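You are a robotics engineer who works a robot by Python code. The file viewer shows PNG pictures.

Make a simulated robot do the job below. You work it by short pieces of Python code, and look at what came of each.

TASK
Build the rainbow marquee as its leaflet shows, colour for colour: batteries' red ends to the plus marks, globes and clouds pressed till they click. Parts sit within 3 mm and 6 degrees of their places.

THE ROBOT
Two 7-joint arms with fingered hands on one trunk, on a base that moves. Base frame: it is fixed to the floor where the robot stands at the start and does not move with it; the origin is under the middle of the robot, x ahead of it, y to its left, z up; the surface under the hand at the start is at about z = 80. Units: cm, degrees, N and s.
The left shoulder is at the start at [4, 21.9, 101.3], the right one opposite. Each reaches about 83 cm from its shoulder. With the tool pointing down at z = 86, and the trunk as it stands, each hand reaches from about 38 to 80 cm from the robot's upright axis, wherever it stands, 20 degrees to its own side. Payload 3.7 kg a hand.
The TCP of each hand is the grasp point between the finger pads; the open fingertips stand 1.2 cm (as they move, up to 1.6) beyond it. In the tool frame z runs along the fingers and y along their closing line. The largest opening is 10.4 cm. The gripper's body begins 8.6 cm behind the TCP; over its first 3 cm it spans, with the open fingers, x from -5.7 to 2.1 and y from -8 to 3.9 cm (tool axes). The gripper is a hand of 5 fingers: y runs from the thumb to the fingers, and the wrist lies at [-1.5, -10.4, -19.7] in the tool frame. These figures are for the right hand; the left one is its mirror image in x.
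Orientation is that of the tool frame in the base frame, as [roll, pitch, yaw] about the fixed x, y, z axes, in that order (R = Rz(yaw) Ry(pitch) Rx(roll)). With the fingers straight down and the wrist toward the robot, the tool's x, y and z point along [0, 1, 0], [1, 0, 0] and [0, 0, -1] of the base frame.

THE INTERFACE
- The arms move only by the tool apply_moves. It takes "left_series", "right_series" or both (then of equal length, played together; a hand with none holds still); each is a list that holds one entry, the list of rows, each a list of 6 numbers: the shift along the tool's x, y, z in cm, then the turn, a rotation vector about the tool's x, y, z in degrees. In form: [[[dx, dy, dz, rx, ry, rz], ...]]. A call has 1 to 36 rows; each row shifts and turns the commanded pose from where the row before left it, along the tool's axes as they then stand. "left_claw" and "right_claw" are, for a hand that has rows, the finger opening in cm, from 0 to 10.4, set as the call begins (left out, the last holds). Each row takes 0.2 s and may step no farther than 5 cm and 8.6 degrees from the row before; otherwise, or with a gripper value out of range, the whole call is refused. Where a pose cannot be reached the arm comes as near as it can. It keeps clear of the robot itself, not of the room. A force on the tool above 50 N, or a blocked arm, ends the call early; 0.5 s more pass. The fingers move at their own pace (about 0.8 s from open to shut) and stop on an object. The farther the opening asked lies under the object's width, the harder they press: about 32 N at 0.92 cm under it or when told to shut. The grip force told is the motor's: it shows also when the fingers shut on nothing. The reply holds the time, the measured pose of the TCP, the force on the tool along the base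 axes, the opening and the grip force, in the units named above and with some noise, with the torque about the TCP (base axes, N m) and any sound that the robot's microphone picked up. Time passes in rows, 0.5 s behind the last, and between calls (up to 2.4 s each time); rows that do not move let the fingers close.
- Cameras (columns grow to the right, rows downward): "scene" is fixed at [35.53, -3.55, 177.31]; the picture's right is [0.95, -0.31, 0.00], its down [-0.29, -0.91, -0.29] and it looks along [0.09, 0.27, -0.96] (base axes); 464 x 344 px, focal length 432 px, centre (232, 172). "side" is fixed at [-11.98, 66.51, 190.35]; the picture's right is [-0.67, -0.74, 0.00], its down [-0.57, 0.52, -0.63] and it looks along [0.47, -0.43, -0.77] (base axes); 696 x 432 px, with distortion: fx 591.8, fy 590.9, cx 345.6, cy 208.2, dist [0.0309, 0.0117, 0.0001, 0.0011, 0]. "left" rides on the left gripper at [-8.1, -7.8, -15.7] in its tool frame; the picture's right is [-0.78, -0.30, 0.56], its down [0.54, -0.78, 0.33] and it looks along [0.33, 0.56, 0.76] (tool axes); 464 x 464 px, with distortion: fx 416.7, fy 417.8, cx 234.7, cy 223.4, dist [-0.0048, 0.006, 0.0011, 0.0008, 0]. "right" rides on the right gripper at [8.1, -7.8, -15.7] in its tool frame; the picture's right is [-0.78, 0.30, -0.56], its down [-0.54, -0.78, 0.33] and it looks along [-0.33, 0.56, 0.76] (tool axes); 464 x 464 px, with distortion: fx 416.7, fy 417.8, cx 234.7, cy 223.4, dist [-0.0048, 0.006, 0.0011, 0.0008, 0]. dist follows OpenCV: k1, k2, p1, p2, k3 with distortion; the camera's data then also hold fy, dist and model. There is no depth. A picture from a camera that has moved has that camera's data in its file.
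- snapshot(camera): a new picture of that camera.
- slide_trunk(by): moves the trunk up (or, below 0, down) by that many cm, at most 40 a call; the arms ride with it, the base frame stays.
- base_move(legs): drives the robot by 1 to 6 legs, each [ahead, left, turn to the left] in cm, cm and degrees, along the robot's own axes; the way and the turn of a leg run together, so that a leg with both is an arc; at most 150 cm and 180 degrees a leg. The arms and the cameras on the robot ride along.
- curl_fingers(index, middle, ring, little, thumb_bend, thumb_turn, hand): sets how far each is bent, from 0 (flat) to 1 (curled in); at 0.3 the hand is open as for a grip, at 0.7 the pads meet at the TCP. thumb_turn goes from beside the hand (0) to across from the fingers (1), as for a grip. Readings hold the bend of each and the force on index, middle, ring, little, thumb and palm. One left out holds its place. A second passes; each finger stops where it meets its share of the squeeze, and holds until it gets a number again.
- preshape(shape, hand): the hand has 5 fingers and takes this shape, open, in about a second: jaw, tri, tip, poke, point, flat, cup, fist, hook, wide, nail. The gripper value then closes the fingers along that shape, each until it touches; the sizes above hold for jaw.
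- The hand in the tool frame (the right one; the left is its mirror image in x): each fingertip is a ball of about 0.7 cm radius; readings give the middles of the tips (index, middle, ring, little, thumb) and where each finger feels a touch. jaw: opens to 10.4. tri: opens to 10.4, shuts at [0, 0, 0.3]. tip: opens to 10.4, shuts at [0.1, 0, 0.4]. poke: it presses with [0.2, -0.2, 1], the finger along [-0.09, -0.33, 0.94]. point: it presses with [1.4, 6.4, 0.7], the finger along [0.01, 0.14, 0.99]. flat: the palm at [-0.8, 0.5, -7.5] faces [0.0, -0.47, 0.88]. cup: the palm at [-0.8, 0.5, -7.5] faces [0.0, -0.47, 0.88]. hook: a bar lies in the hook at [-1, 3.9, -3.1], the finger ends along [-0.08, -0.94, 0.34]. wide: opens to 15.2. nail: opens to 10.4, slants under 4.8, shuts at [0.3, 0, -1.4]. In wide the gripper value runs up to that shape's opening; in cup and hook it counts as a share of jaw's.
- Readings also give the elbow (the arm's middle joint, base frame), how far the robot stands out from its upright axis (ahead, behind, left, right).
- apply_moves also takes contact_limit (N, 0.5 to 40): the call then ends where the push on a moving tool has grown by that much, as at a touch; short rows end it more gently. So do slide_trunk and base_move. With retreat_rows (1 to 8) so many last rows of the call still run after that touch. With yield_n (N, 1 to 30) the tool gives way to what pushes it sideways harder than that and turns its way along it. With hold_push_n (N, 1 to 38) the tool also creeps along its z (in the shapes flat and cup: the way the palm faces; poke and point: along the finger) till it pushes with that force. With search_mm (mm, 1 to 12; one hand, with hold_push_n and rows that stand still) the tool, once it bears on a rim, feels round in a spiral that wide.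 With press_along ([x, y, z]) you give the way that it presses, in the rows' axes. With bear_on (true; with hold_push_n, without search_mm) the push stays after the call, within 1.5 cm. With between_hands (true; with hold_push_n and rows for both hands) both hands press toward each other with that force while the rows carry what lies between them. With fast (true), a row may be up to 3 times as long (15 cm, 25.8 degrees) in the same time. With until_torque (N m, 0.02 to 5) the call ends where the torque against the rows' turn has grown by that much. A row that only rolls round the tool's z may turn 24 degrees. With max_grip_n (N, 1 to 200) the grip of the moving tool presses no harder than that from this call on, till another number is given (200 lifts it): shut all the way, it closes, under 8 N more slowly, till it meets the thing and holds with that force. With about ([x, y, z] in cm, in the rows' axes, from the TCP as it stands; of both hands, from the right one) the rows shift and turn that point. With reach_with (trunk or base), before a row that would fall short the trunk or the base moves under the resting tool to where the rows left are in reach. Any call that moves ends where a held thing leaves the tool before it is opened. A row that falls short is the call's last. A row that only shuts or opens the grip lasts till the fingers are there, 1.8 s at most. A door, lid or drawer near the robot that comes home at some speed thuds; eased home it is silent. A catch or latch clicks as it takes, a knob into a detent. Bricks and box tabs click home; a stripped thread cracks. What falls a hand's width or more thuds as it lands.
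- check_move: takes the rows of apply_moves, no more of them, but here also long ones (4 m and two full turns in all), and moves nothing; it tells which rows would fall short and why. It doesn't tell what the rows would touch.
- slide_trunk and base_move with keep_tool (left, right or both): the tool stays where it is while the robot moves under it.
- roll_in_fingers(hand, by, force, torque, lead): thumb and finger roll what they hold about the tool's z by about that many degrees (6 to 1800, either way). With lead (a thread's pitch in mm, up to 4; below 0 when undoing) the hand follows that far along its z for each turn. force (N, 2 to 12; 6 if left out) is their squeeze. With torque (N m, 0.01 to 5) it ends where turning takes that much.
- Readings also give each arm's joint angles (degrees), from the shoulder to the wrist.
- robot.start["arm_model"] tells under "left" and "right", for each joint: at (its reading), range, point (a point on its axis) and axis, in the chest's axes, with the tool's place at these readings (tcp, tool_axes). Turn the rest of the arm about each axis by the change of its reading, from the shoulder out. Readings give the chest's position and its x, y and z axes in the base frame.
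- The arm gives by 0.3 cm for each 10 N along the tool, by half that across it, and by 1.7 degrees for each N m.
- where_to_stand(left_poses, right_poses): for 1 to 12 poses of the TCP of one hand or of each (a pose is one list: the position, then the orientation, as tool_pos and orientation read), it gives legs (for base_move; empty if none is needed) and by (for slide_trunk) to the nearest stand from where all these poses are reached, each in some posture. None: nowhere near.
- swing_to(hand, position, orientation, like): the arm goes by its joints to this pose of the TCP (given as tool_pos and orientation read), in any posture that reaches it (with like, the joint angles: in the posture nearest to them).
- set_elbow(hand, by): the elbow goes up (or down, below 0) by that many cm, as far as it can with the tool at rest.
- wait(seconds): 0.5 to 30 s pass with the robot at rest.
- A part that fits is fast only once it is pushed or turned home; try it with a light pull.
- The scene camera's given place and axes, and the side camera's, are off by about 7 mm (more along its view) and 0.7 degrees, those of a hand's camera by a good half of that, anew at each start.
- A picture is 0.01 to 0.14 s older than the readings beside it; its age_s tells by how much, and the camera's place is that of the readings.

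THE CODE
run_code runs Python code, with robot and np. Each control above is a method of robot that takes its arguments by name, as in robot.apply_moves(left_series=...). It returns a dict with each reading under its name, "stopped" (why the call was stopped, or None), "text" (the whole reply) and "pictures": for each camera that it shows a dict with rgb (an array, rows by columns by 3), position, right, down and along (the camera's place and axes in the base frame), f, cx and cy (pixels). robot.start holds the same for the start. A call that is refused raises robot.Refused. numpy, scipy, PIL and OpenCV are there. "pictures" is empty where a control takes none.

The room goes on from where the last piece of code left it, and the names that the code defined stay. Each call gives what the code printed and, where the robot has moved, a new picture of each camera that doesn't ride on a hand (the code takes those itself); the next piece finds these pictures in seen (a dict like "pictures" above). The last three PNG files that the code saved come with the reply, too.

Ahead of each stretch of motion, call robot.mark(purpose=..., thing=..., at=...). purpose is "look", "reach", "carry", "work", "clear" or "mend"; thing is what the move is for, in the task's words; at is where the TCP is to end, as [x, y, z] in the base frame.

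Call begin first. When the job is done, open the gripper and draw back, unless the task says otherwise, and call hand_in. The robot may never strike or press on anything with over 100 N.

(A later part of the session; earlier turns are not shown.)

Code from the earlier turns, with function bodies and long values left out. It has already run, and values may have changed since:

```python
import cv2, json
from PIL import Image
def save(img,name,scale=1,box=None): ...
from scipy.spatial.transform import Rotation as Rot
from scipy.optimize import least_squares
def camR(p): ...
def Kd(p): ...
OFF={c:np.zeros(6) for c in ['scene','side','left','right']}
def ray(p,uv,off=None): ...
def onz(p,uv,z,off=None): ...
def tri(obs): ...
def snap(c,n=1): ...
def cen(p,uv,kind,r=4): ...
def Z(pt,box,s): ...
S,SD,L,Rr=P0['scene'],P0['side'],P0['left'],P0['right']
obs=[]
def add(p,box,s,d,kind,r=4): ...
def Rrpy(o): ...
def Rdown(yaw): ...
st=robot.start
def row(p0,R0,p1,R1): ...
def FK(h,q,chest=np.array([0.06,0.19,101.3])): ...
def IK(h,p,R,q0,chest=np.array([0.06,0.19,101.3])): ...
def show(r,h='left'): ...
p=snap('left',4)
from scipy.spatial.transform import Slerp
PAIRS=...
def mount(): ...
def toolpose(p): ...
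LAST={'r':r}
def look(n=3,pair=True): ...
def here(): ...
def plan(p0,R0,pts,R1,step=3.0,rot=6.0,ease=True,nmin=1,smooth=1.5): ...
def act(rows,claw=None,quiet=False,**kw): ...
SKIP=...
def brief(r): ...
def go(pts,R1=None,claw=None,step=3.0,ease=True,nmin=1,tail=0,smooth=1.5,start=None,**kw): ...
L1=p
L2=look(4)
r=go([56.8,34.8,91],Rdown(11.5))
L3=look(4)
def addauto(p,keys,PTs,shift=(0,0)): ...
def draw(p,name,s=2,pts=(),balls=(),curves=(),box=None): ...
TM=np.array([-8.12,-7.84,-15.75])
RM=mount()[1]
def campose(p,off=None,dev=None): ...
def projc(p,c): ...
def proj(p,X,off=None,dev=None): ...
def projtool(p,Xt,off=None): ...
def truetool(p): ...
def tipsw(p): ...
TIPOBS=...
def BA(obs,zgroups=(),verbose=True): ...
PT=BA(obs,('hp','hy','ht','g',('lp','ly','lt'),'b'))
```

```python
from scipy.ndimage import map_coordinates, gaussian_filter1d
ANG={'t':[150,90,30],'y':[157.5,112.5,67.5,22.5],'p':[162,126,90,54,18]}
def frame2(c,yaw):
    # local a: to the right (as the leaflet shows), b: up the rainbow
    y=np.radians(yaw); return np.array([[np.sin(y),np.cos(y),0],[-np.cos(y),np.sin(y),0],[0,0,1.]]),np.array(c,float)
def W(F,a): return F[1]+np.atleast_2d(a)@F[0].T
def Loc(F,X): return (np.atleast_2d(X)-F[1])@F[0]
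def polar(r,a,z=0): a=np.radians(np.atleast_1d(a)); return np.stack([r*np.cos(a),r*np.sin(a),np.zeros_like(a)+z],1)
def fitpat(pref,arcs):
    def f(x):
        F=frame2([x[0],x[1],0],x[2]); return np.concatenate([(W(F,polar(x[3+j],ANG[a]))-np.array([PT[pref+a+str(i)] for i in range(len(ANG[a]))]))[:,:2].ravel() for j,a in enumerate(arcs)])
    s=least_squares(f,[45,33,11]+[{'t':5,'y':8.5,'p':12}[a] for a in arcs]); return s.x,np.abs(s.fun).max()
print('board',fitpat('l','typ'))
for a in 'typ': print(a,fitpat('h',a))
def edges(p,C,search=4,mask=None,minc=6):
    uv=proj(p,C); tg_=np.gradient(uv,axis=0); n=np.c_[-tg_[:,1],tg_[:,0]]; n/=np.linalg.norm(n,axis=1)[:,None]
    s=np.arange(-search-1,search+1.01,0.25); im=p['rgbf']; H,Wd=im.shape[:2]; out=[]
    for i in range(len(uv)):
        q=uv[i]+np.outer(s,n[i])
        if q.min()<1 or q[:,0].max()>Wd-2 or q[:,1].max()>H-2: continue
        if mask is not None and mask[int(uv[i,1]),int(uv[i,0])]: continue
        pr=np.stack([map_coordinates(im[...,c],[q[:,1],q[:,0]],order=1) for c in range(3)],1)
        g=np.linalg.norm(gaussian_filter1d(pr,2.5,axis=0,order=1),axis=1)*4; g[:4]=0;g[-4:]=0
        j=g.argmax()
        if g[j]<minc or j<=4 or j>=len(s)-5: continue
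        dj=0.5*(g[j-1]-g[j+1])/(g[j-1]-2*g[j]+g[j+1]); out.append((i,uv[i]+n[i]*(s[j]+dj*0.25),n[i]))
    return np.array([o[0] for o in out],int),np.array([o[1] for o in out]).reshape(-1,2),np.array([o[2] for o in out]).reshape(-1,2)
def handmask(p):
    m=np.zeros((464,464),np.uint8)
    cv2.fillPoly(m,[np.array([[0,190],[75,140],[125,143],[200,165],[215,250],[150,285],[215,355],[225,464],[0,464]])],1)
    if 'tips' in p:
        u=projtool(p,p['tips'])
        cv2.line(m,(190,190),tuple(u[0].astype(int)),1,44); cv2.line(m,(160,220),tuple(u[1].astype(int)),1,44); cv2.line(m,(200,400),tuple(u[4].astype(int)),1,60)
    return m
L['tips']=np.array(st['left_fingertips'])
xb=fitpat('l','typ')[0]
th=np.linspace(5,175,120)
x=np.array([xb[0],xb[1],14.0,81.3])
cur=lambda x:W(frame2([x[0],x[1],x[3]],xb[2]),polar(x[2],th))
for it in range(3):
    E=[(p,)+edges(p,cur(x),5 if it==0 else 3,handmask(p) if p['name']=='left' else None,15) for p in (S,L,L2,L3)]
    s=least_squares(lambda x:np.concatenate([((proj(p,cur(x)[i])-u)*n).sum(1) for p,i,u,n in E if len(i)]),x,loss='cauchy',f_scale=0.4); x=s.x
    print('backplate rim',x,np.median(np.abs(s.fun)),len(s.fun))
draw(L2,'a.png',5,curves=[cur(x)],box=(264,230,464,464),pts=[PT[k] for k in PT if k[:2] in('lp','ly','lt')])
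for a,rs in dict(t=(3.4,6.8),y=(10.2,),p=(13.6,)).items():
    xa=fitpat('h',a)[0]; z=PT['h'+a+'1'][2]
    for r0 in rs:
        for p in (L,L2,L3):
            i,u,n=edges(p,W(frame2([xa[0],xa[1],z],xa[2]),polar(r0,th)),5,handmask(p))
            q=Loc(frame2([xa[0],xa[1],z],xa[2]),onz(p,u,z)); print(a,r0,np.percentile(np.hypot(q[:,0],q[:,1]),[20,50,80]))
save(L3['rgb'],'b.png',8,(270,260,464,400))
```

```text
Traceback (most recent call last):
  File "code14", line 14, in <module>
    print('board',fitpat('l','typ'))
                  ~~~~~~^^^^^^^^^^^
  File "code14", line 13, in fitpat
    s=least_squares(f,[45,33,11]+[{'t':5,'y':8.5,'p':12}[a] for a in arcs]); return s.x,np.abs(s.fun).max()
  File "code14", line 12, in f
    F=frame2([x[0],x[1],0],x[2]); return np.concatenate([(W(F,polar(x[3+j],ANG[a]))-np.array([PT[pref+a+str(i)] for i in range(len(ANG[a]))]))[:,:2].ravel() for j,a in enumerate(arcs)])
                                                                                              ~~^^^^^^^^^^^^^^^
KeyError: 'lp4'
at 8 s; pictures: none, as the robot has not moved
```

```python
PT['lp4']=onz(S,[o[2] for o in obs if o[0]=='lp4'][0],PT['lp3'][2])[0]
print('board',fitpat('l','typ'))
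for a in 'typ': print(a,fitpat('h',a))
def edges(p,C,search=4,mask=None,minc=6):
    uv=proj(p,C); tg_=np.gradient(uv,axis=0); n=np.c_[-tg_[:,1],tg_[:,0]]; n/=np.linalg.norm(n,axis=1)[:,None]
    s=np.arange(-search-1,search+1.01,0.25); im=p['rgbf']; H,Wd=im.shape[:2]; out=[]
    for i in range(len(uv)):
        q=uv[i]+np.outer(s,n[i])
        if q.min()<1 or q[:,0].max()>Wd-2 or q[:,1].max()>H-2: continue
        if mask is not None and mask[int(uv[i,1]),int(uv[i,0])]: continue
        pr=np.stack([map_coordinates(im[...,c],[q[:,1],q[:,0]],order=1) for c in range(3)],1)
        g=np.linalg.norm(gaussian_filter1d(pr,2.5,axis=0,order=1),axis=1)*4; g[:4]=0;g[-4:]=0
        j=g.argmax()
        if g[j]<minc or j<=4 or j>=len(s)-5: continue
        dj=0.5*(g[j-1]-g[j+1])/(g[j-1]-2*g[j]+g[j+1]); out.append((i,uv[i]+n[i]*(s[j]+dj*0.25),n[i]))
    return np.array([o[0] for o in out],int),np.array([o[1] for o in out]).reshape(-1,2),np.array([o[2] for o in out]).reshape(-1,2)
def handmask(p):
    m=np.zeros((464,464),np.uint8)
    cv2.fillPoly(m,[np.array([[0,190],[75,140],[125,143],[200,165],[215,250],[150,285],[215,355],[225,464],[0,464]])],1)
    if 'tips' in p:
        u=projtool(p,p['tips']); T=lambda v:(int(v[0]),int(v[1]))
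        cv2.line(m,(190,190),T(u[0]),1,44); cv2.line(m,(160,220),T(u[1]),1,44); cv2.line(m,(200,400),T(u[4]),1,60)
    return m
L['tips']=np.array(st['left_fingertips'])
xb=fitpat('l','typ')[0]
th=np.linspace(5,175,120)
x=np.array([xb[0],xb[1],14.0,81.3])
cur=lambda x:W(frame2([x[0],x[1],x[3]],xb[2]),polar(x[2],th))
for it in range(3):
    E=[(p,)+edges(p,cur(x),7 if it==0 else 3,handmask(p) if p['name']=='left' else None,15) for p in (S,L,L2,L3)]
    s=least_squares(lambda x:np.concatenate([((proj(p,cur(x)[i])-u)*n).sum(1) for p,i,u,n in E if len(i)]),x,loss='cauchy',f_scale=0.4); x=s.x
    print('backplate rim',x,np.median(np.abs(s.fun)),len(s.fun))
draw(L2,'a.png',5,curves=[cur(x)],box=(264,230,464,464),pts=[PT[k] for k in PT if k[:2] in('lp','ly','lt')])
for a,rs in dict(t=(3.4,6.8),y=(10.2,),p=(13.6,)).items():
    xa=fitpat('h',a)[0]; z=PT['h'+a+'1'][2]
    for r0 in rs:
        for p in (L,L2,L3):
            i,u,n=edges(p,W(frame2([xa[0],xa[1],z],xa[2]),polar(r0,th)),5,handmask(p))
            q=Loc(frame2([xa[0],xa[1],z],xa[2]),onz(p,u,z)); print(a,r0,np.percentile(np.hypot(q[:,0],q[:,1]),[20,50,80]))
save(L3['rgb'],'b.png',8,(270,260,464,400))
```

```text
board (array([38.11, 31.02, 11.39,  4.48,  8.07, 11.68]), np.float64(0.4573982242673793))
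t (array([53.3 , 34.08, 11.37,  4.61]), np.float64(0.004562833565636026))
y (array([53.89, 34.23, 11.3 ,  7.81]), np.float64(0.15396451932704736))
p (array([53.32, 34.11, 11.39, 11.8 ]), np.float64(0.02187646771430707))
backplate rim [37.94 31.   13.82 81.29] 0.08704704808224467 296
backplate rim [37.94 31.   13.82 81.31] 0.0849667703201748 309
backplate rim [37.94 31.   13.82 81.31] 0.08519967611683618 309
t 3.4 [2.75 2.81 2.85]
Traceback (most recent call last):
  File "code15", line 40, in <module>
    q=Loc(frame2([xa[0],xa[1],z],xa[2]),onz(p,u,z)); print(a,r0,np.percentile(np.hypot(q[:,0],q[:,1]),[20,50,80]))
                                        ~~~^^^^^^^
  File "code5", line 27, in onz
    t,v=ray(p,uv,off); return t+v*((z-t[2])/v[:,2])[:,None]
        ~~~^^^^^^^^^^
  File "code5", line 23, in ray
    n=cv2.undistortPoints((np.array(uv,float).reshape(-1,1,2)+0.5),K,d).reshape(-1,2)
      ~~~~~~~~~~~~~~~~~~~^^^^^^^^^^^^^^^^^^^^^^^^^^^^^^^^^^^^^^^^^^^^^^
cv2.error: OpenCV(4.12.0) /io/opencv/modules/calib3d/src/undistort.dispatch.cpp:347: error: (-215:Assertion failed) CV_IS_MAT(_src) && CV_IS_MAT(_dst) && (_src->rows == 1 || _src->cols == 1) && (_dst->rows == 1 || _dst->cols == 1) && _src->cols + _src->rows - 1 == _dst->rows + _dst->cols - 1 && (CV_MAT_TYPE(_src->type) == CV_32FC2 || CV_MAT_TYPE(_src->type) == CV_64FC2) && (CV_MAT_TYPE(_dst->type) == CV_32FC2 || CV_MAT_TYPE(_dst->type) == CV_64FC2) in function 'cvUndistortPointsInternal'
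at 8 s; pictures: a.png
```

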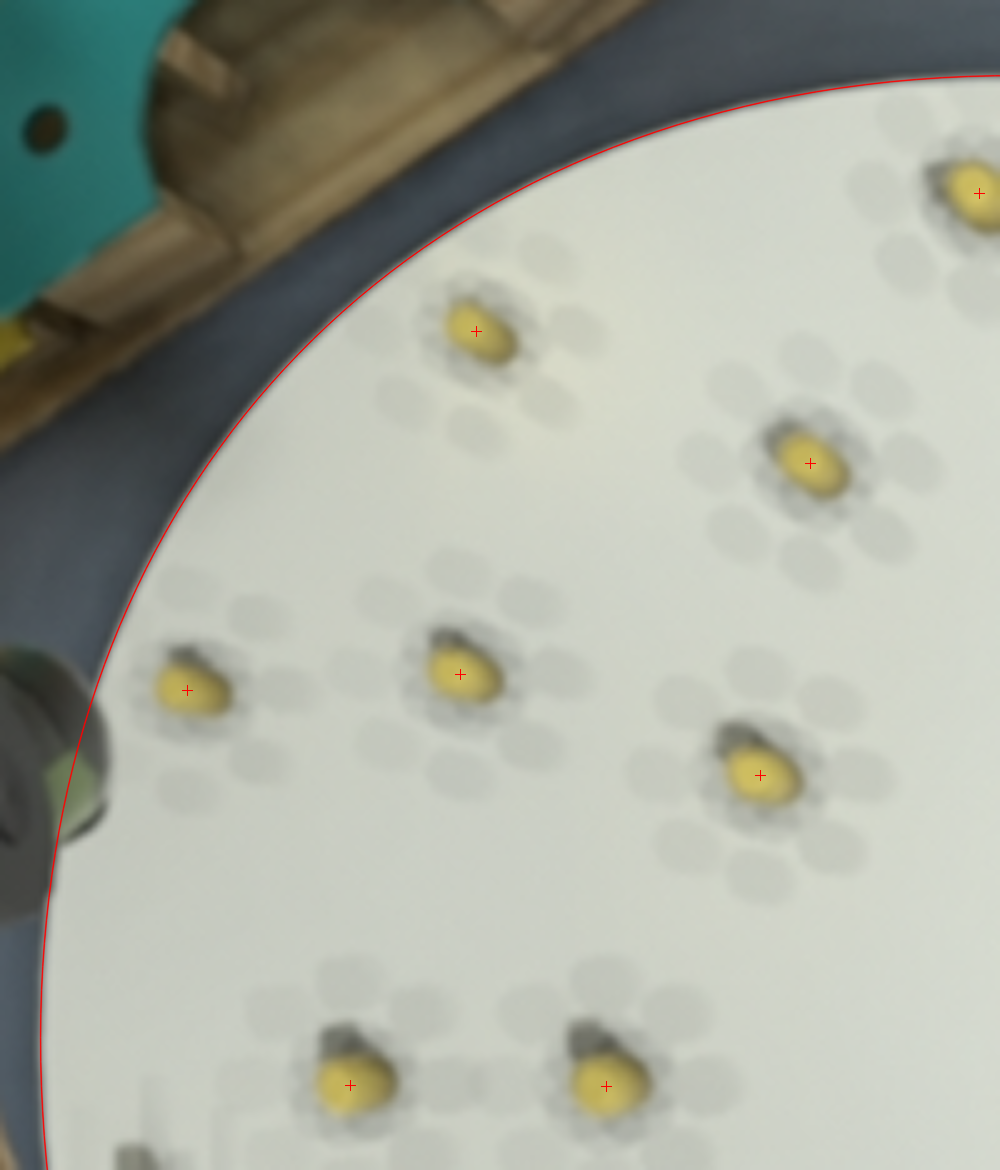

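```python
FR=frame2([53.31,34.10,0],11.38)
for k in PT:
    if k[0]=='h': q=Loc(FR,PT[k])[0]; print(k,np.hypot(*q[:2]).round(2),np.degrees(np.arctan2(q[1],q[0])).round(1),end='; ')
ANG['y']=[152.5,111,69,27.5]
q=Loc(FR,np.array([PT['hy%d'%i] for i in range(4)])); an=np.degrees(np.arctan2(q[:,1],q[:,0])); ANG['y']=list((an+(180-an[::-1]))/2); print(ANG)
print('board',fitpat('l','typ'))
xb=fitpat('l','typ')[0]
for a,rs in dict(t=(2.8,6.4),y=(10.0,),p=(13.6,)).items():
    z=PT['h'+a+'1'][2]; F=frame2([53.31,34.1,z],11.38)
    for r0 in rs:
        for p in (L,L2,L3):
            i,u,n=edges(p,W(F,polar(r0,th)),4,handmask(p))
            if len(i): q=Loc(F,onz(p,u,z)); print(a,r0,np.percentile(np.hypot(q[:,0],q[:,1]),[20,50,80]))
from scipy.spatial import ConvexHull
def blobedge(p,uv,kind,r,frac=0.5,n=32):
    im=p['rgbf']; q=im
    s={'dark':lambda:-q.max(2),'yellow':lambda:((q[...,0]+q[...,1])/2-q[...,2])/(q.mean(2)+10),'blue':lambda:(q[...,2]-q[...,0])/(q.mean(2)+10)}[kind]()
    out=[]; rr=np.arange(0,r,0.2)
    for a in np.arange(n)*2*np.pi/n:
        d=np.array([np.cos(a),np.sin(a)]); P_=uv+np.outer(rr,d); pr=map_coordinates(s,[P_[:,1],P_[:,0]],order=1,mode='nearest')
        g=-gaussian_filter1d(pr,3,order=1); j=g.argmax(); out.append(P_[j])
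    return np.array(out)
def capsule_d(p,u,X,z0,z1,rad):
    # signed distance of the rays from a dome-topped post (foot z0, top z1)
    t,v=ray(p,u); out=[]
    zz=np.linspace(z0,z1-rad,12); a=np.linspace(0,2*np.pi,48,endpoint=False)
    pts=[np.c_[X[0]+rad*np.cos(a),X[1]+rad*np.sin(a),a*0+z0]]
    for ph in np.linspace(0,np.pi/2,8): pts.append(np.c_[X[0]+rad*np.cos(ph)*np.cos(a),X[1]+rad*np.cos(ph)*np.sin(a),a*0+z1-rad+rad*np.sin(ph)])
    h=ConvexHull(proj(p,np.vstack(pts))); return (u@h.equations[:,:2].T+h.equations[:,2]).max(1)
EE=[(o[0],o[1],blobedge(o[1],o[2],'yellow',13 if o[1] is L2 else 11)) for o in obs if o[0][:2] in('lp','ly','lt') and o[1]['name']=='left']
RAD=dict(t=4.6,y=8.2,p=11.8)
def f(x):
    F=frame2([x[0],x[1],0],x[2])
    return np.concatenate([capsule_d(p,u,W(F,polar(RAD[k[1]],ANG[k[1]][int(k[2])]))[0],x[3],x[4],x[5]) for k,p,u in EE])
s=least_squares(f,[xb[0],xb[1],xb[2],81.4,82.8,0.4],loss='cauchy',f_scale=0.4,diff_step=1e-4); print(s.x,np.median(np.abs(s.fun)))
for k in('ht1','ht2','hy3'):
    u=blobedge(L3,proj(L3,PT[k])[0],'dark',13); q=onz(L3,u,PT[k][2])-PT[k]; print(k,np.percentile(np.hypot(q[:,0],q[:,1]),[10,50,90]))
save(L3['rgb'],'b.png',8,(270,260,464,400))
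```

```text
hp0 11.81 161.9; hp1 11.81 126.0; hp2 11.81 90.1; hp3 11.8 54.0; hp4 11.81 18.0; ht0 4.59 150.0; ht1 4.59 89.9; ht2 4.62 29.8; hy0 8.21 152.9; hy1 8.23 111.0; hy2 8.21 69.0; hy3 8.2 26.9; {'t': [150, 90, 30], 'y': [np.float64(153.01130048138668), np.float64(110.97583464765577), np.float64(69.02416535234423), np.float64(26.988699518613316)], 'p': [162, 126, 90, 54, 18]}
board (array([37.92, 30.98, 11.39,  4.61,  8.21, 11.81]), np.float64(0.02011323284969535))
t 2.8 [2.69 2.78 2.83]
t 2.8 [2.71 2.75 2.85]
t 2.8 [2.77 2.87 2.9 ]
t 6.4 [6.3  6.31 6.33]
t 6.4 [6.3  6.31 6.32]
t 6.4 [6.33 6.34 6.35]
y 10.0 [ 9.97  9.99 10.01]
y 10.0 [9.94 9.97 9.99]
y 10.0 [ 9.94  9.97 10.  ]
p 13.6 [13.55 13.62 13.67]
p 13.6 [13.52 13.58 13.61]
p 13.6 [13.52 13.56 13.6 ]
[37.94 30.99 11.42 81.48 82.92  0.32] 0.1366028562082846
ht1 [0.41 0.43 0.45]
ht2 [0.41 0.42 0.44]
hy3 [0.4  0.43 0.46]
at 8 s; pictures: b.png
```

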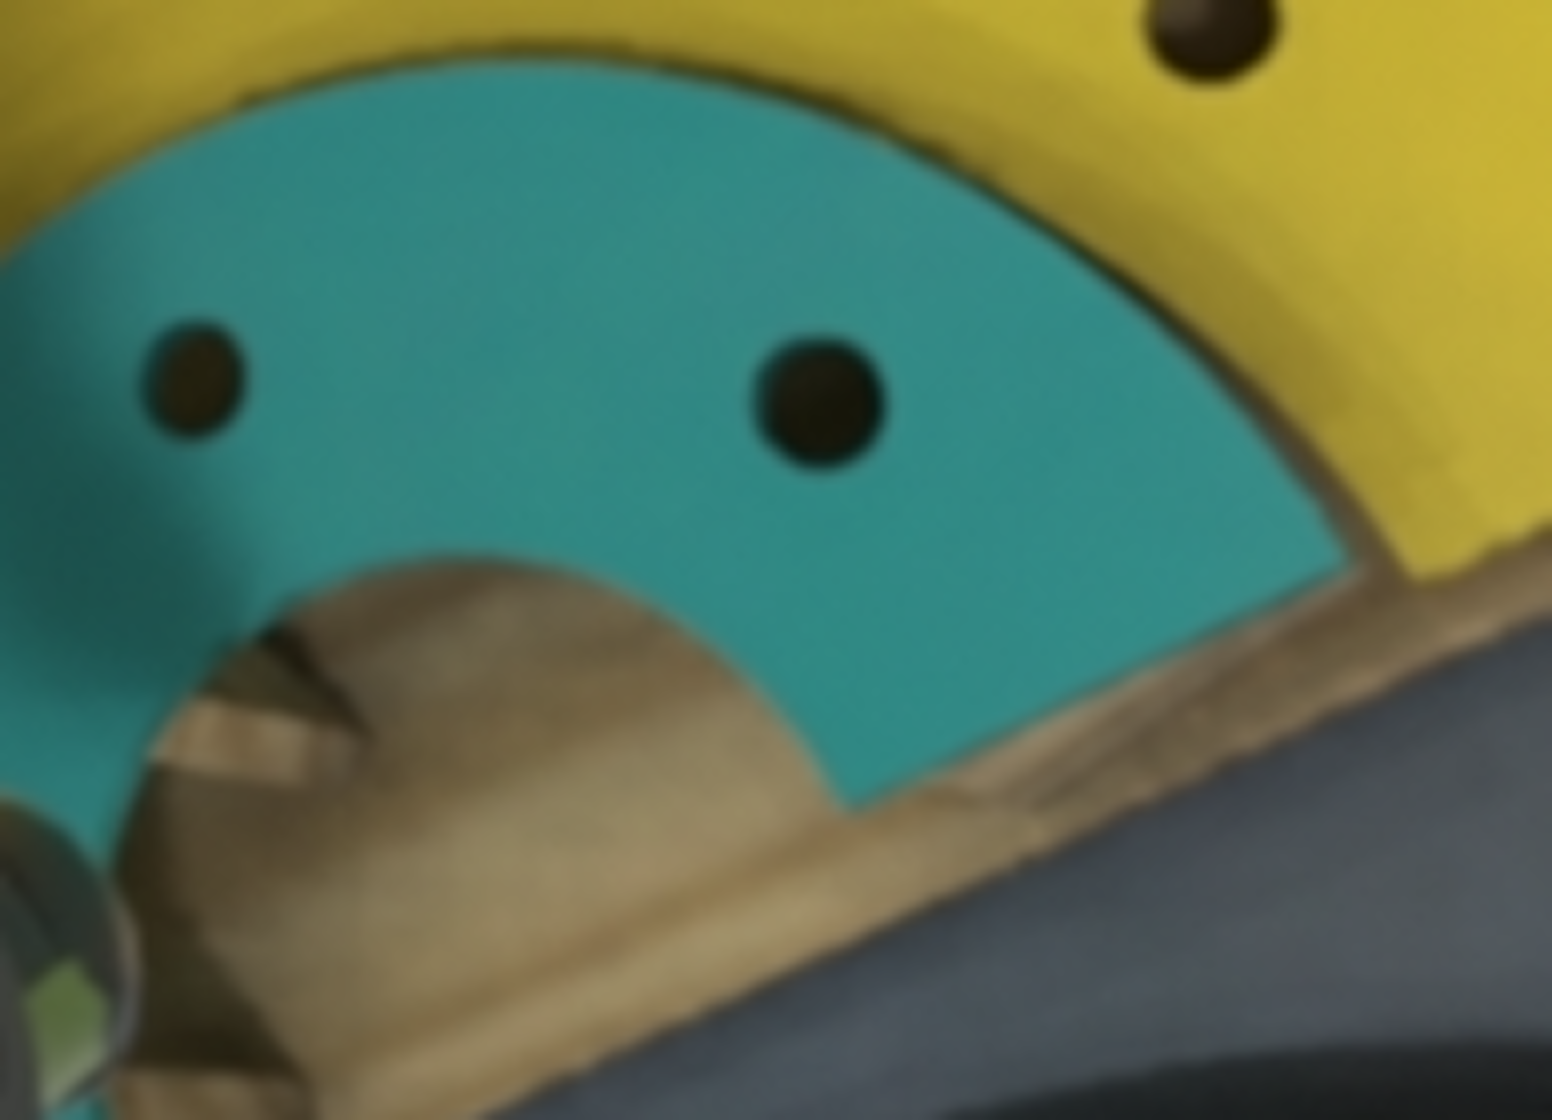

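```python
ANG['y']=[153,111,69,27]; YAW=11.4
FB=frame2([37.93,30.985,81.38],YAW); FR=frame2([53.31,34.10,0],YAW); ZR=dict(t=84.54,y=83.10,p=81.71)
def locate(p,Xs,uvs,sig=0.25,prior=None):
    d0=np.zeros(6) if prior is None else prior
    f=lambda d:np.r_[((proj(p,Xs,dev=d)-uvs)/sig).ravel(),(d-d0)/np.array([.12]*3+[.25]*3)]
    s=least_squares(f,d0,loss='soft_l1'); p['dev']=s.x
    return (proj(p,Xs)-uvs)
def locate_holes(p,keys,prior=None):
    p['dev']=np.zeros(6) if prior is None else prior
    Xs=np.array([W(FR,polar(RAD[k[1]],ANG[k[1]][int(k[2])],ZR[k[1]]))[0] for k in keys]); uv=proj(p,Xs); m=handmask(p)
    ok=[i for i,u in enumerate(uv) if 14<u[0]<450 and 14<u[1]<450 and not m[int(u[1])-8:int(u[1])+9,int(u[0])-8:int(u[0])+9].any()]
    u2=np.array([cen(p,uv[i],'dark',int(0.62*417/np.linalg.norm(Xs[i]-p['position']))+1) for i in ok])
    res=locate(p,Xs[ok],u2,prior=prior); print('located',[keys[i] for i in ok],res.round(1).tolist(),'dev',p['dev'])
def rel(p): 
    t,R=truetool(p); return t,R
def tilt(R): return np.degrees(Rot.from_matrix(R@Rdown(YAW).T).as_rotvec())
tgt=W(FR,[0,4.62,84.8])[0]; print(tgt,rel(L3)[0],tilt(rel(L3)[1]))
robot.mark(purpose='reach',thing='teal arc',at=list(tgt))
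r=go([tgt+[0,0,3],tgt],Rdown(YAW),start=rel(L3),step=2.0,contact_limit=None) if False else go([tgt+[0,0,3],tgt],Rdown(YAW),start=rel(L3),step=1.6)
L4=look(4)
HK=[k for k in PT if k[0]=='h']
locate_holes(L4,HK,L3['dev']); print(Loc(FR,tipsw(L4)),rel(L4)[0],tilt(rel(L4)[1]))
draw(L4,'a.png',2,balls=[(X,0.7) for X in tipsw(L4)[[0,1,4]]],pts=[PT[k] for k in HK])
```

```text
[57.84 35.01 84.8 ] [56.59 34.56 91.33] [ 0.45  0.09 -0.14]
t 9.7 stop None pos [57.6, 35.08, 84.74] [-179.7, 0.3, 101.2] F [0.9, 0.1, -0.3] T [0.0, 0.03, 0.02] w 5.14 g 0.1 [0.0, 0.1, 0.0, 0.0, 0.0, 0.1] {"left joints allow a turn about the tool's z of": [90.0, -110.0]}
located ['hp3', 'ht1', 'ht2', 'hy2', 'hy3'] [[0.1, 0.0], [0.4, 0.1], [-0.3, 0.1], [-0.1, -0.1], [0.0, -0.1]] dev [ 0.21  0.11  0.01 -0.22 -0.03 -0.04]
[[ 0.81  7.78 84.25]
 [-1.    7.87 84.26]
 [-2.69  3.92 90.22]
 [-3.84  3.84 90.92]
 [-0.19  1.16 84.44]] [57.75 35.15 84.71] [-0.59  0.36 -0.16]
at 10 s; pictures: scene, side, a.png
```

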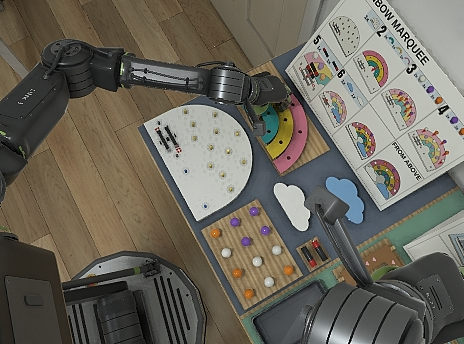

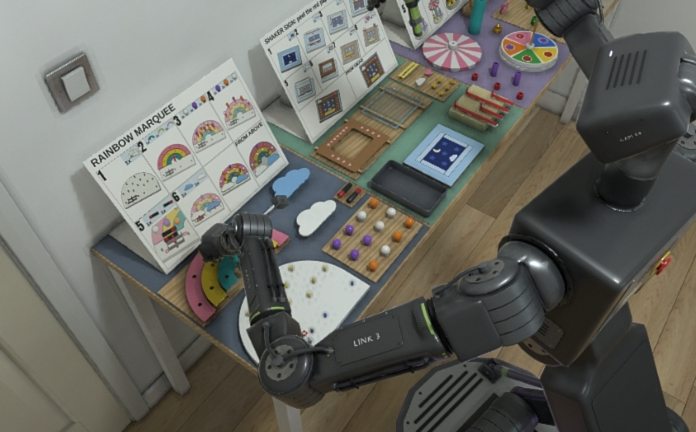

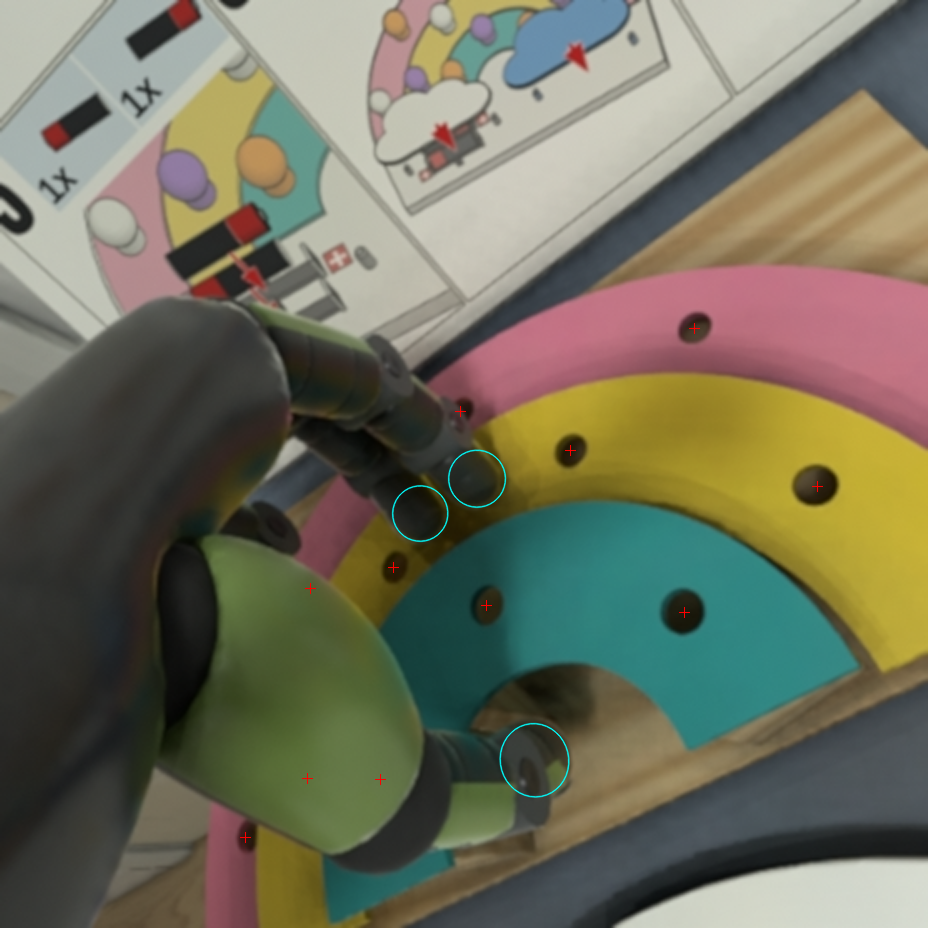

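```python
RC=Rdown(0)@(toolpose(L1)[1].T@Rdown(7))@(toolpose(L2)[1].T@Rdown(11.5))@(rel(L3)[1].T@Rdown(YAW)); print('commanded tilt',tilt(RC))
ST={'R':RC}
def mv(dpts,R1=None,claw=None,step=3.0,ease=True,nmin=1,tail=0,smooth=1.5,**kw):
    # dpts: way points relative to the present place (base axes); the commanded orientation is kept in ST
    R0=ST['R']; R1=R0 if R1 is None else R1
    if np.ndim(dpts)==1: dpts=[dpts]
    rows=plan(np.zeros(3),R0,dpts,R1,step,ease=ease,nmin=nmin,smooth=smooth)+[[0.]*6]*tail
    r=act(rows,claw,**kw); ST['R']=R1; return r
def bv(a,b,z): return FB[0]@np.array([a,b,z],float)
r=mv(bv(0.1,0.08,0.15),claw=0,tail=4,max_grip_n=10)
L5=look(4); print(r['text'][:1200])
locate_holes(L5,[k for k in HK if k[1]!='t'],L4['dev']); print(Loc(FR,tipsw(L5)),rel(L5)[0],tilt(rel(L5)[1]))
draw(L5,'a.png',3,balls=[(X,0.7) for X in tipsw(L5)[[0,1,4]]],pts=[PT[k] for k in HK],box=(120,120,464,464))
```

```text
commanded tilt [-0.33 -0.03  0.19]
t 11.1 stop None pos [57.83, 34.99, 84.78] [-179.7, 0.2, 101.2] F [0.4, 0.2, -0.3] T [0.0, 0.02, -0.01] w 2.89 g 10.3 [3.9, 2.2, 0.0, 0.0, 6.0, 0.1] {'left_mean force': [0.1, 0.01, -0.15], 'left_touch': [[-0.83, 1.53, 0.43], [0.75, 1.55, 0.41], None, None, [-0.02, -1.77, 0.32]], "left joints allow a turn about the tool's z of": [90.0, -110.0]}
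time_s: 11.1
left_tool_pos: [57.83, 34.99, 84.78]
left_orientation: [-179.7, 0.2, 101.2]
left_ft_force: [0.4, 0.2, -0.3]
left_mean force: [0.1, 0.01, -0.15]
left_wrist_torque: [0.0, 0.02, -0.01]
left_width: 2.89
left_grip_force: 10.3
left_shape: tri
left_bend: [0.6, 0.6, 0.96, 0.97, 0.58, 1.0]
left_finger forces: [3.9, 2.2, 0.0, 0.0, 6.0, 0.1]
left_fingertips: [[-0.96, 2.03, 0.42], [0.9, 2.08, 0.38], [2.5, -0.73, -5.7], [3.76, -0.79, -6.29], [0.0, -2.26, 0.23]]
left_touch: [[-0.83, 1.53, 0.43], [0.75, 1.55, 0.41], -, -, [-0.02, -1.77, 0.32]]
left_joint angles: [47.7, 52.1, -54.1, 86.6, 40.7, -60.7, 45.0]
left_elbow: [20.11, 45.74, 106.12]
right_tool_pos: [54.37, -7.32, 127.13]
right_orientation: [-179.8, 0.0, 90.0]
right_ft_force: [0.5, 0.1, -0.2]
right_mean force: [-0.09, -0.18, -0.03]
right_wrist_torque: [0.01, 0.01, 0.0]
right_width: 10.34
right_grip_force: 0.2
right_shape: jaw
right_bend: [0.3, 0.3, 0.3, 0.3, 0.3, 0.97]
right_finger forces: [0.0, 0.1, 0.0, 0.0, 0.1, 0.0]
right_fingertips: [[0.63, 5.76, 0.29], [-1.16, 5.93, 0.41], [-2.68, 5.91, -0.06], [-4.36, 5.65, -1.82], [0.0, -5.97, 0.2]]
right_joint angles: [108.4, 18.4, -63.0, 77.9, -112.4, 105.7, -127.9]
right_elbow: [32.
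located ['hp3', 'hy2', 'hy3'] [[0.1, -0.0], [0.0, 0.1], [-0.1, -0.0]] dev [ 0.1   0.12 -0.15 -0.27  0.06 -0.07]
[[ 0.96  6.67 84.46]
 [-0.9   6.73 84.48]
 [-2.55  3.97 90.57]
 [-3.82  3.92 91.15]
 [-0.01  2.39 84.67]] [57.86 35.03 84.89] [-0.52  0.35 -0.15]
at 11 s; pictures: scene, side, a.png
```

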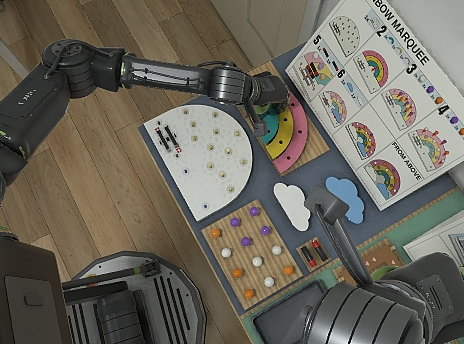

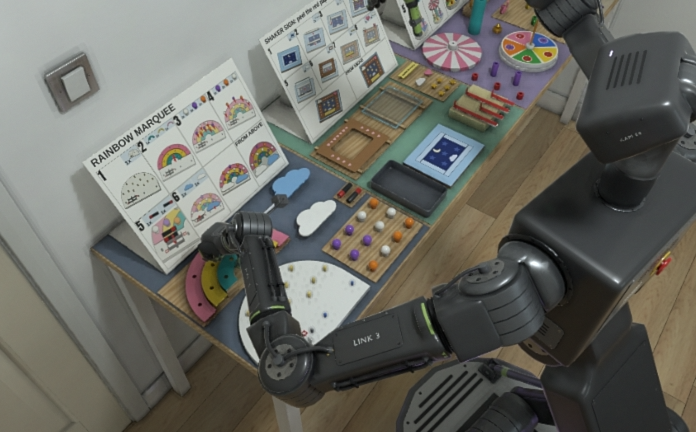

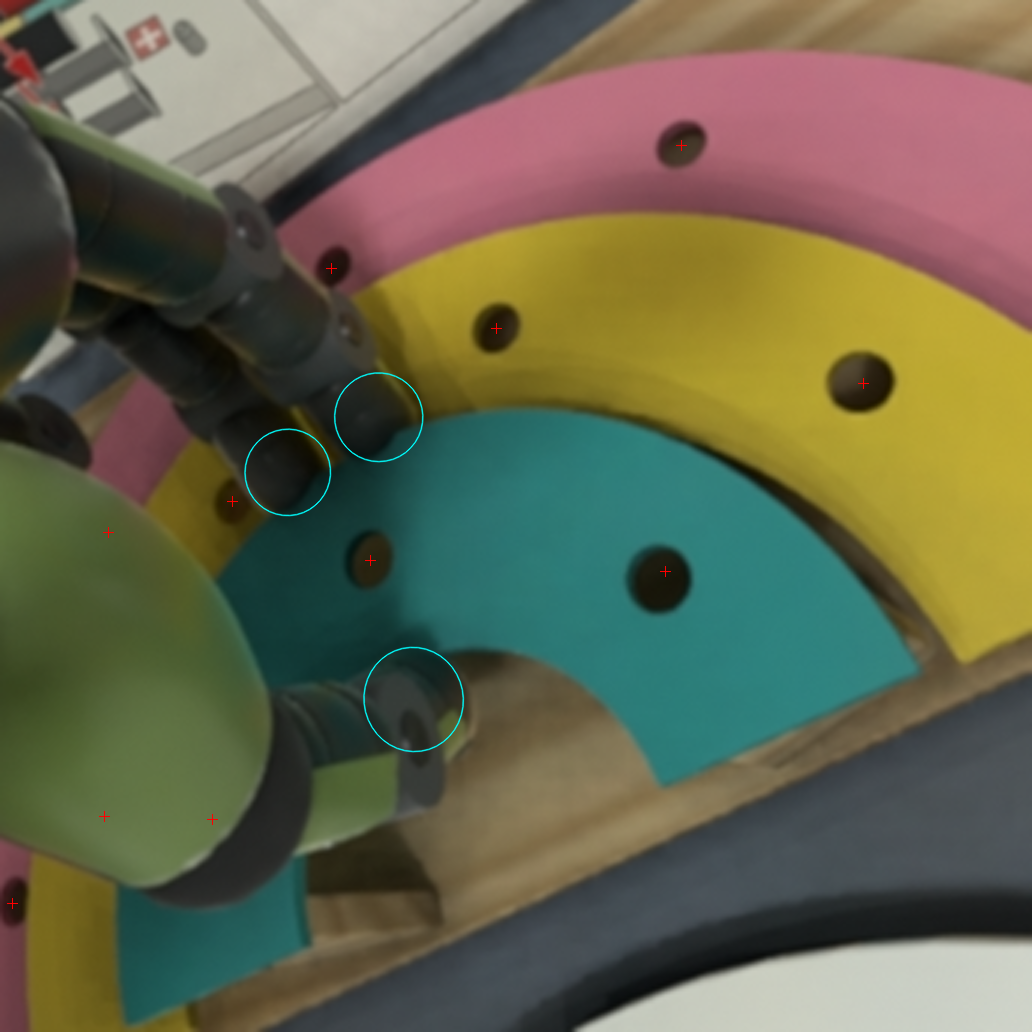

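```python
TH=0.22
def arc_outline(a,ds=0.25):
    r=RAD[a]; ri,ro=r-1.75,r+1.75; segs=[]
    for rr,sg in((ro,1),(ri,-1)):
        an=np.linspace(3,177,int(np.pi*rr/ds)); segs.append((polar(rr,an),sg*polar(1,an)))
    for sg in(1,-1):
        xs=np.linspace(ri+.3,ro-.3,14)*sg; segs.append((np.c_[xs,0*xs,0*xs],np.tile([0,-1.,0],(14,1))))
    for h in ANG[a]:
        an=np.linspace(0,345,24); segs.append((polar(r,h)+polar(0.45,an),-polar(1,an)))
    return segs
def sil(p,F,seg,th=None):
    Pl,N=seg; X=W(F,Pl); t=campose(p)[1]; facing=((t-X)*(N@F[0].T)).sum(1)>0
    return Pl-np.outer(facing,[0,0,TH if th is None else th])
def perturb(F,x): return (Rot.from_rotvec(np.radians(x[3:6])).as_matrix()@F[0],F[1]+x[:3])
def fit_outline(p,F0,segs,searches=(7,4,2.5),prior=(1,1,.3,3,3,5),th=None,extra_mask=None,minc=5,grip=None):
    x=np.zeros(6); m=handmask(p) if p['name']=='left' else None
    if extra_mask is not None: m=extra_mask if m is None else (m|extra_mask)
    for sr in searches:
        F=perturb(F0,x); Pl=[];U=[];N=[]
        for seg in segs:
            q=sil(p,F,seg,th); i,u,n=edges(p,W(F,q),sr,m,minc)
            if len(i): Pl.append(q[i]);U.append(u);N.append(n)
        Pl,U,N=map(np.vstack,(Pl,U,N))
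        f=lambda x:np.r_[((proj(p,W(perturb(F0,x),Pl))-U)*N).sum(1),3*0.4*x/np.array(prior)]
        s=least_squares(f,x,loss='cauchy',f_scale=0.5 if sr<5 else 1.5); x=s.x
    res=s.fun[:-6]; print('outline fit: n',len(res),'med',np.median(np.abs(res)).round(2),'change',x)
    return perturb(F0,x)
def intool(p,F): t,R=truetool(p); return (R.T@F[0],R.T@(F[1]-t))
def fromtool(p,G): t,R=truetool(p); return (R@G[0],t+R@G[1])
F5=fit_outline(L5,frame2([53.31,34.10,84.56],YAW),arc_outline('t')); G=intool(L5,F5); print(F5[1],G[1])
d=FB[1]-F5[1]; d[2]=83.75-F5[1][2]; print(d)
yawerr=np.degrees(Rot.from_matrix(FB[0]@F5[0].T).as_rotvec()); print(yawerr)
def turn_about(p,F,dR,Ftarget_pos):
    t,R=truetool(p); return Ftarget_pos+dR@(t-F[1])-t
dR=Rot.from_euler('z',yawerr[2],degrees=True).as_matrix()
d=turn_about(L5,F5,dR,np.r_[FB[1][:2],83.75]); print(d)
robot.mark(purpose='carry',thing='teal arc',at=list(rel(L5)[0]+d+[0,0,-1.3]))
r=mv([[0,0,2.2],d+[0,0,2.6],d],dR@ST['R'],step=2.4,smooth=1.3)
L6=look(4); L6['dev']=np.zeros(6)
LED={a+str(i):W(FB,polar(RAD[a],ANG[a][i]))[0] for a in 'typ' for i in range(len(ANG[a]))}
draw(L6,'a.png',3,pts=[X+[0,0,1.55] for X in LED.values()],curves=[W(fromtool(L6,G),s[0]) for s in arc_outline('t')],box=(100,100,464,464))
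```

```text
outline fit: n 111 med 0.29 change [ 0.06  0.22 -0.17  0.28  0.03 -1.42]
[53.37 34.32 84.39] [ 0.19 -4.54  0.53]
[-15.44  -3.33  -0.64]
[-0.28 -0.03  1.42]
[-15.46  -3.22  -0.64]
t 13.9 stop None pos [42.25, 31.72, 84.31] [-179.9, 0.3, 102.9] F [-0.5, -0.5, -0.8] T [-0.01, 0.01, -0.02] w 2.74 g 9.7 [5.3, 4.1, 0.1, 0.0, 9.5, 0.1] {'left_touch': [[-0.84, 1.52, 0.34], [0.81, 1.53, 0.47], None, None, [0.02, -1.82, 0.35]], "left joints allow a turn about the tool's z of": [220.0, -110.0]}
at 14 s; pictures: scene, side, a.png
```

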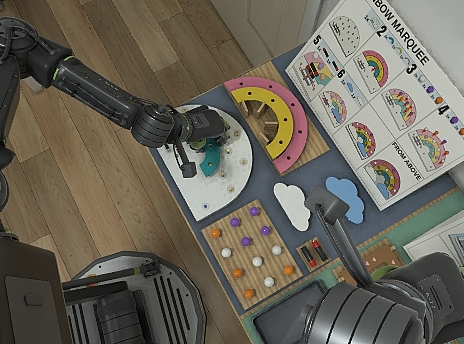

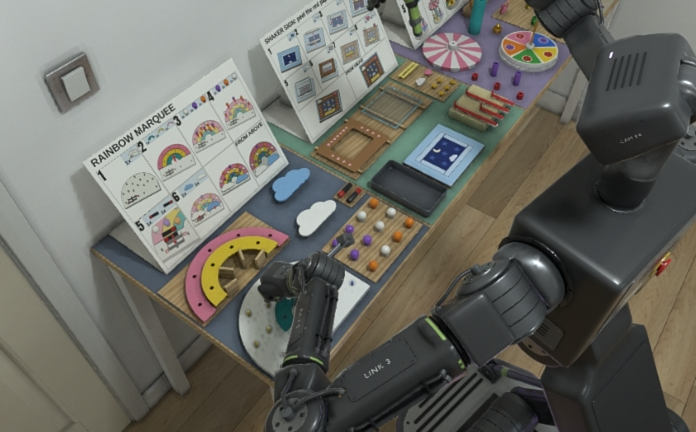

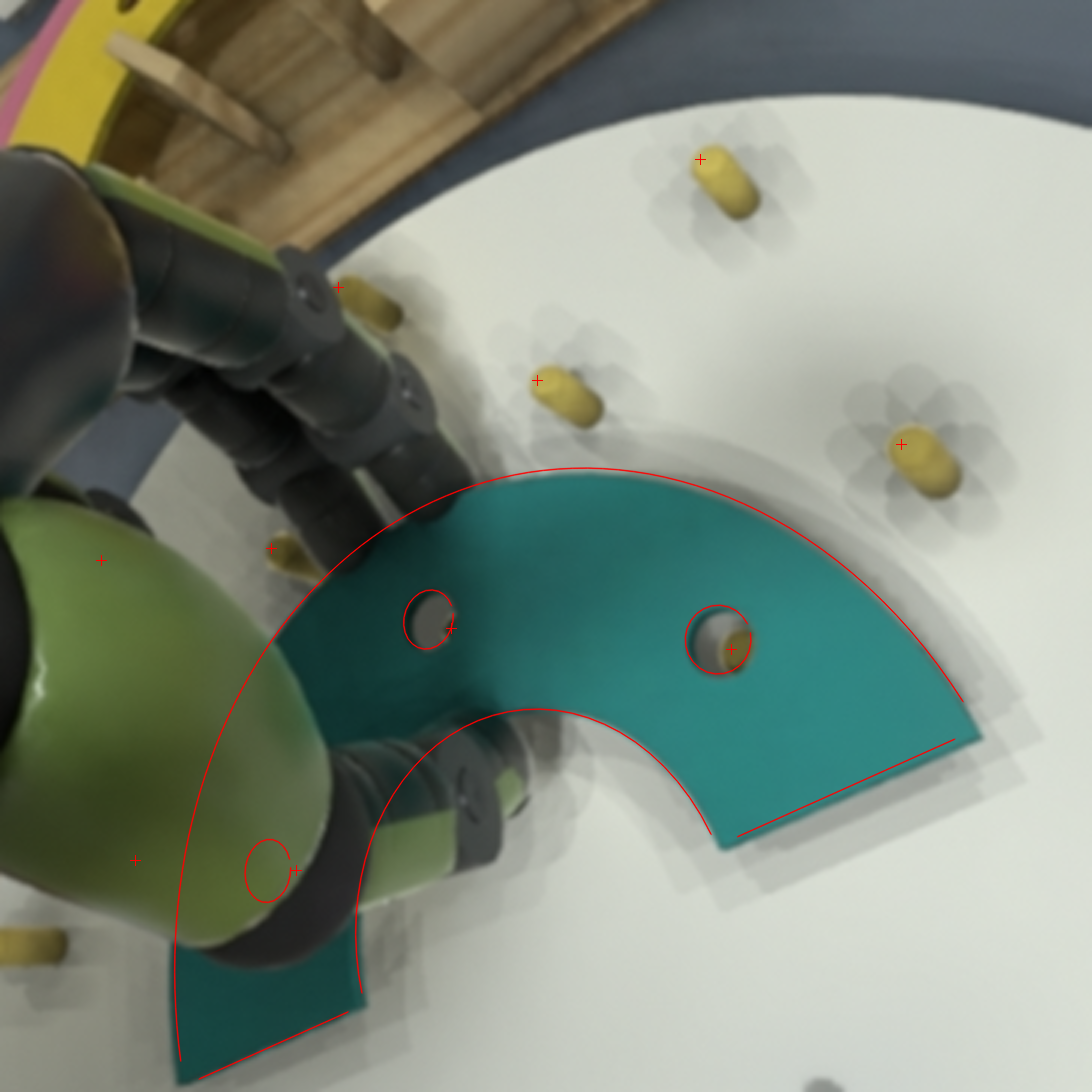

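```python
LEDM=dict(z0=81.38,z1=82.92,r=0.33)
def post_pts(X,z0,z1,rad):
    a=np.linspace(0,2*np.pi,32,endpoint=False)
    pts=[np.c_[X[0]+rad*np.cos(a),X[1]+rad*np.sin(a),a*0+z0]]
    for ph in np.linspace(0,np.pi/2,7): pts.append(np.c_[X[0]+rad*np.cos(ph)*np.cos(a),X[1]+rad*np.cos(ph)*np.sin(a),a*0+z1-rad+rad*np.sin(ph)])
    return np.vstack(pts)
def hull_d(uvs,u):
    h=ConvexHull(uvs); return (u@h.equations[:,:2].T+h.equations[:,2]).max(1)
def hull_edges(p,X3,search,mask=None,chan=None,minc=4,n=40):
    uv=proj(p,X3); h=ConvexHull(uv); v=uv[h.vertices]; v=np.vstack([v,v[:1]]); sl=np.r_[0,np.cumsum(np.linalg.norm(np.diff(v,axis=0),axis=1))]
    t=np.linspace(0,sl[-1],n,endpoint=False); c=np.c_[np.interp(t,sl,v[:,0]),np.interp(t,sl,v[:,1])]
    tg_=np.roll(c,-1,0)-np.roll(c,1,0); N=np.c_[tg_[:,1],-tg_[:,0]]; N/=np.linalg.norm(N,axis=1)[:,None]
    if ((c-c.mean(0))*N).sum()<0: N=-N
    s=np.arange(-search-1,search+1.01,0.25); out=[]; im=p['rgbf']; H,Wd=im.shape[:2]
    for ci,ni in zip(c,N):
        q=ci+np.outer(s,ni)
        if q.min()<1 or q[:,0].max()>Wd-2 or q[:,1].max()>H-2: continue
        if mask is not None and mask[int(ci[1]),int(ci[0])]: continue
        pr=np.stack([map_coordinates(im[...,k],[q[:,1],q[:,0]],order=1) for k in range(3)],1); g=gaussian_filter1d(pr,2.5,axis=0,order=1)*4
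        g=np.linalg.norm(g,axis=1) if chan is None else g@np.array(chan)
        g[:4]=0;g[-4:]=0; j=g.argmax()
        if g[j]<minc or j<=4 or j>=len(s)-5: continue
        out.append(ci+ni*(s[j]+0.25*0.5*(g[j-1]-g[j+1])/(g[j-1]-2*g[j]+g[j+1])))
    return np.array(out).reshape(-1,2)
RIM=lambda:W(FB,polar(13.82,np.linspace(0,180,150),-0.07))
def locate_board(p,keys,d0=None,extra_mask=None,z0={},fitmodel=False,rim=True):
    p['dev']=np.zeros(6) if d0 is None else d0.copy(); m=handmask(p); d0=p['dev'].copy()
    if extra_mask is not None: m=m|extra_mask
    for sr in(6,3,2):
        E=[(k,hull_edges(p,post_pts(LED[k],z0.get(k[0],LEDM['z0']),LEDM['z1'],LEDM['r']),sr,m,(-.3,-.3,1))) for k in keys]; E=[e for e in E if len(e[1])>8]
        i,u,n=edges(p,RIM(),sr,m,15); C=RIM()[i]
        def f(x):
            mm=x[6:] if fitmodel else np.zeros(3)
            r=[hull_d(proj(p,post_pts(LED[k],z0.get(k[0],LEDM['z0'])+mm[0],LEDM['z1']+mm[1],LEDM['r']+mm[2]),dev=x[:6]),e) for k,e in E]
            if rim and len(i): r.append(((proj(p,C,dev=x[:6])-u)*n).sum(1))
            return np.r_[np.concatenate(r),1.0*(x[:6]-d0)/np.array([.12]*3+[.25]*3),x[6:]/0.3]
        s=least_squares(f,np.r_[p['dev'],np.zeros(3 if fitmodel else 0)],loss='cauchy',f_scale=0.6 if sr<5 else 2); p['dev']=s.x[:6]
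    print('board fit',[k for k,e in E],len(i),'med',np.median(np.abs(s.fun)).round(2),s.x)
locate_board(L6,['p3','y2','y3','p0'],fitmodel=True)
locate_board(L6,['p3','y2','y3','p0'])
for th_ in(0.12,0.2,0.3):
    F6=fit_outline(L6,fromtool(L6,G),arc_outline('t'),th=th_,prior=(1,1,.2,3,3,5))
    print(th_,Loc(FB,W(F6,polar(4.6,ANG['t'])))-polar(4.6,ANG['t']),intool(L6,F6)[1])
def hullcurve(p,X3):
    h=ConvexHull(proj(p,X3)); return X3[np.r_[h.vertices,h.vertices[0]]]
draw(L6,'a.png',4,curves=[W(F6,sil(L6,F6,s)) for s in arc_outline('t')]+[RIM()]+[hullcurve(L6,post_pts(X,LEDM['z0'],LEDM['z1'],LEDM['r'])) for X in LED.values()],box=(100,100,464,464))
```

```text
board fit ['p3', 'y2', 'y3'] 50 med 0.08 [ 0.04  0.1   0.01 -0.14  0.09  0.05 -0.01  0.08  0.  ]
board fit ['p3', 'y2', 'y3'] 50 med 0.14 [ 0.04  0.1  -0.07 -0.17 -0.31  0.09]
outline fit: n 109 med 0.23 change [-0.03  0.03 -0.12  1.06 -0.08 -0.46]
0.12 [[-0.   -0.01  2.28]
 [ 0.01 -0.02  2.24]
 [-0.   -0.04  2.12]] [ 0.23 -4.56  0.65]
outline fit: n 108 med 0.21 change [-0.02  0.03 -0.1   1.1  -0.03 -0.32]
0.2 [[-0.01 -0.01  2.31]
 [-0.01 -0.02  2.26]
 [-0.01 -0.03  2.14]] [ 0.23 -4.56  0.62]
outline fit: n 109 med 0.32 change [-0.02  0.03 -0.07  1.37  0.28 -0.15]
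0.3 [[-0.02 -0.02  2.35]
 [-0.02 -0.02  2.26]
 [-0.02 -0.01  2.13]] [ 0.23 -4.55  0.6 ]
at 14 s; pictures: a.png
```

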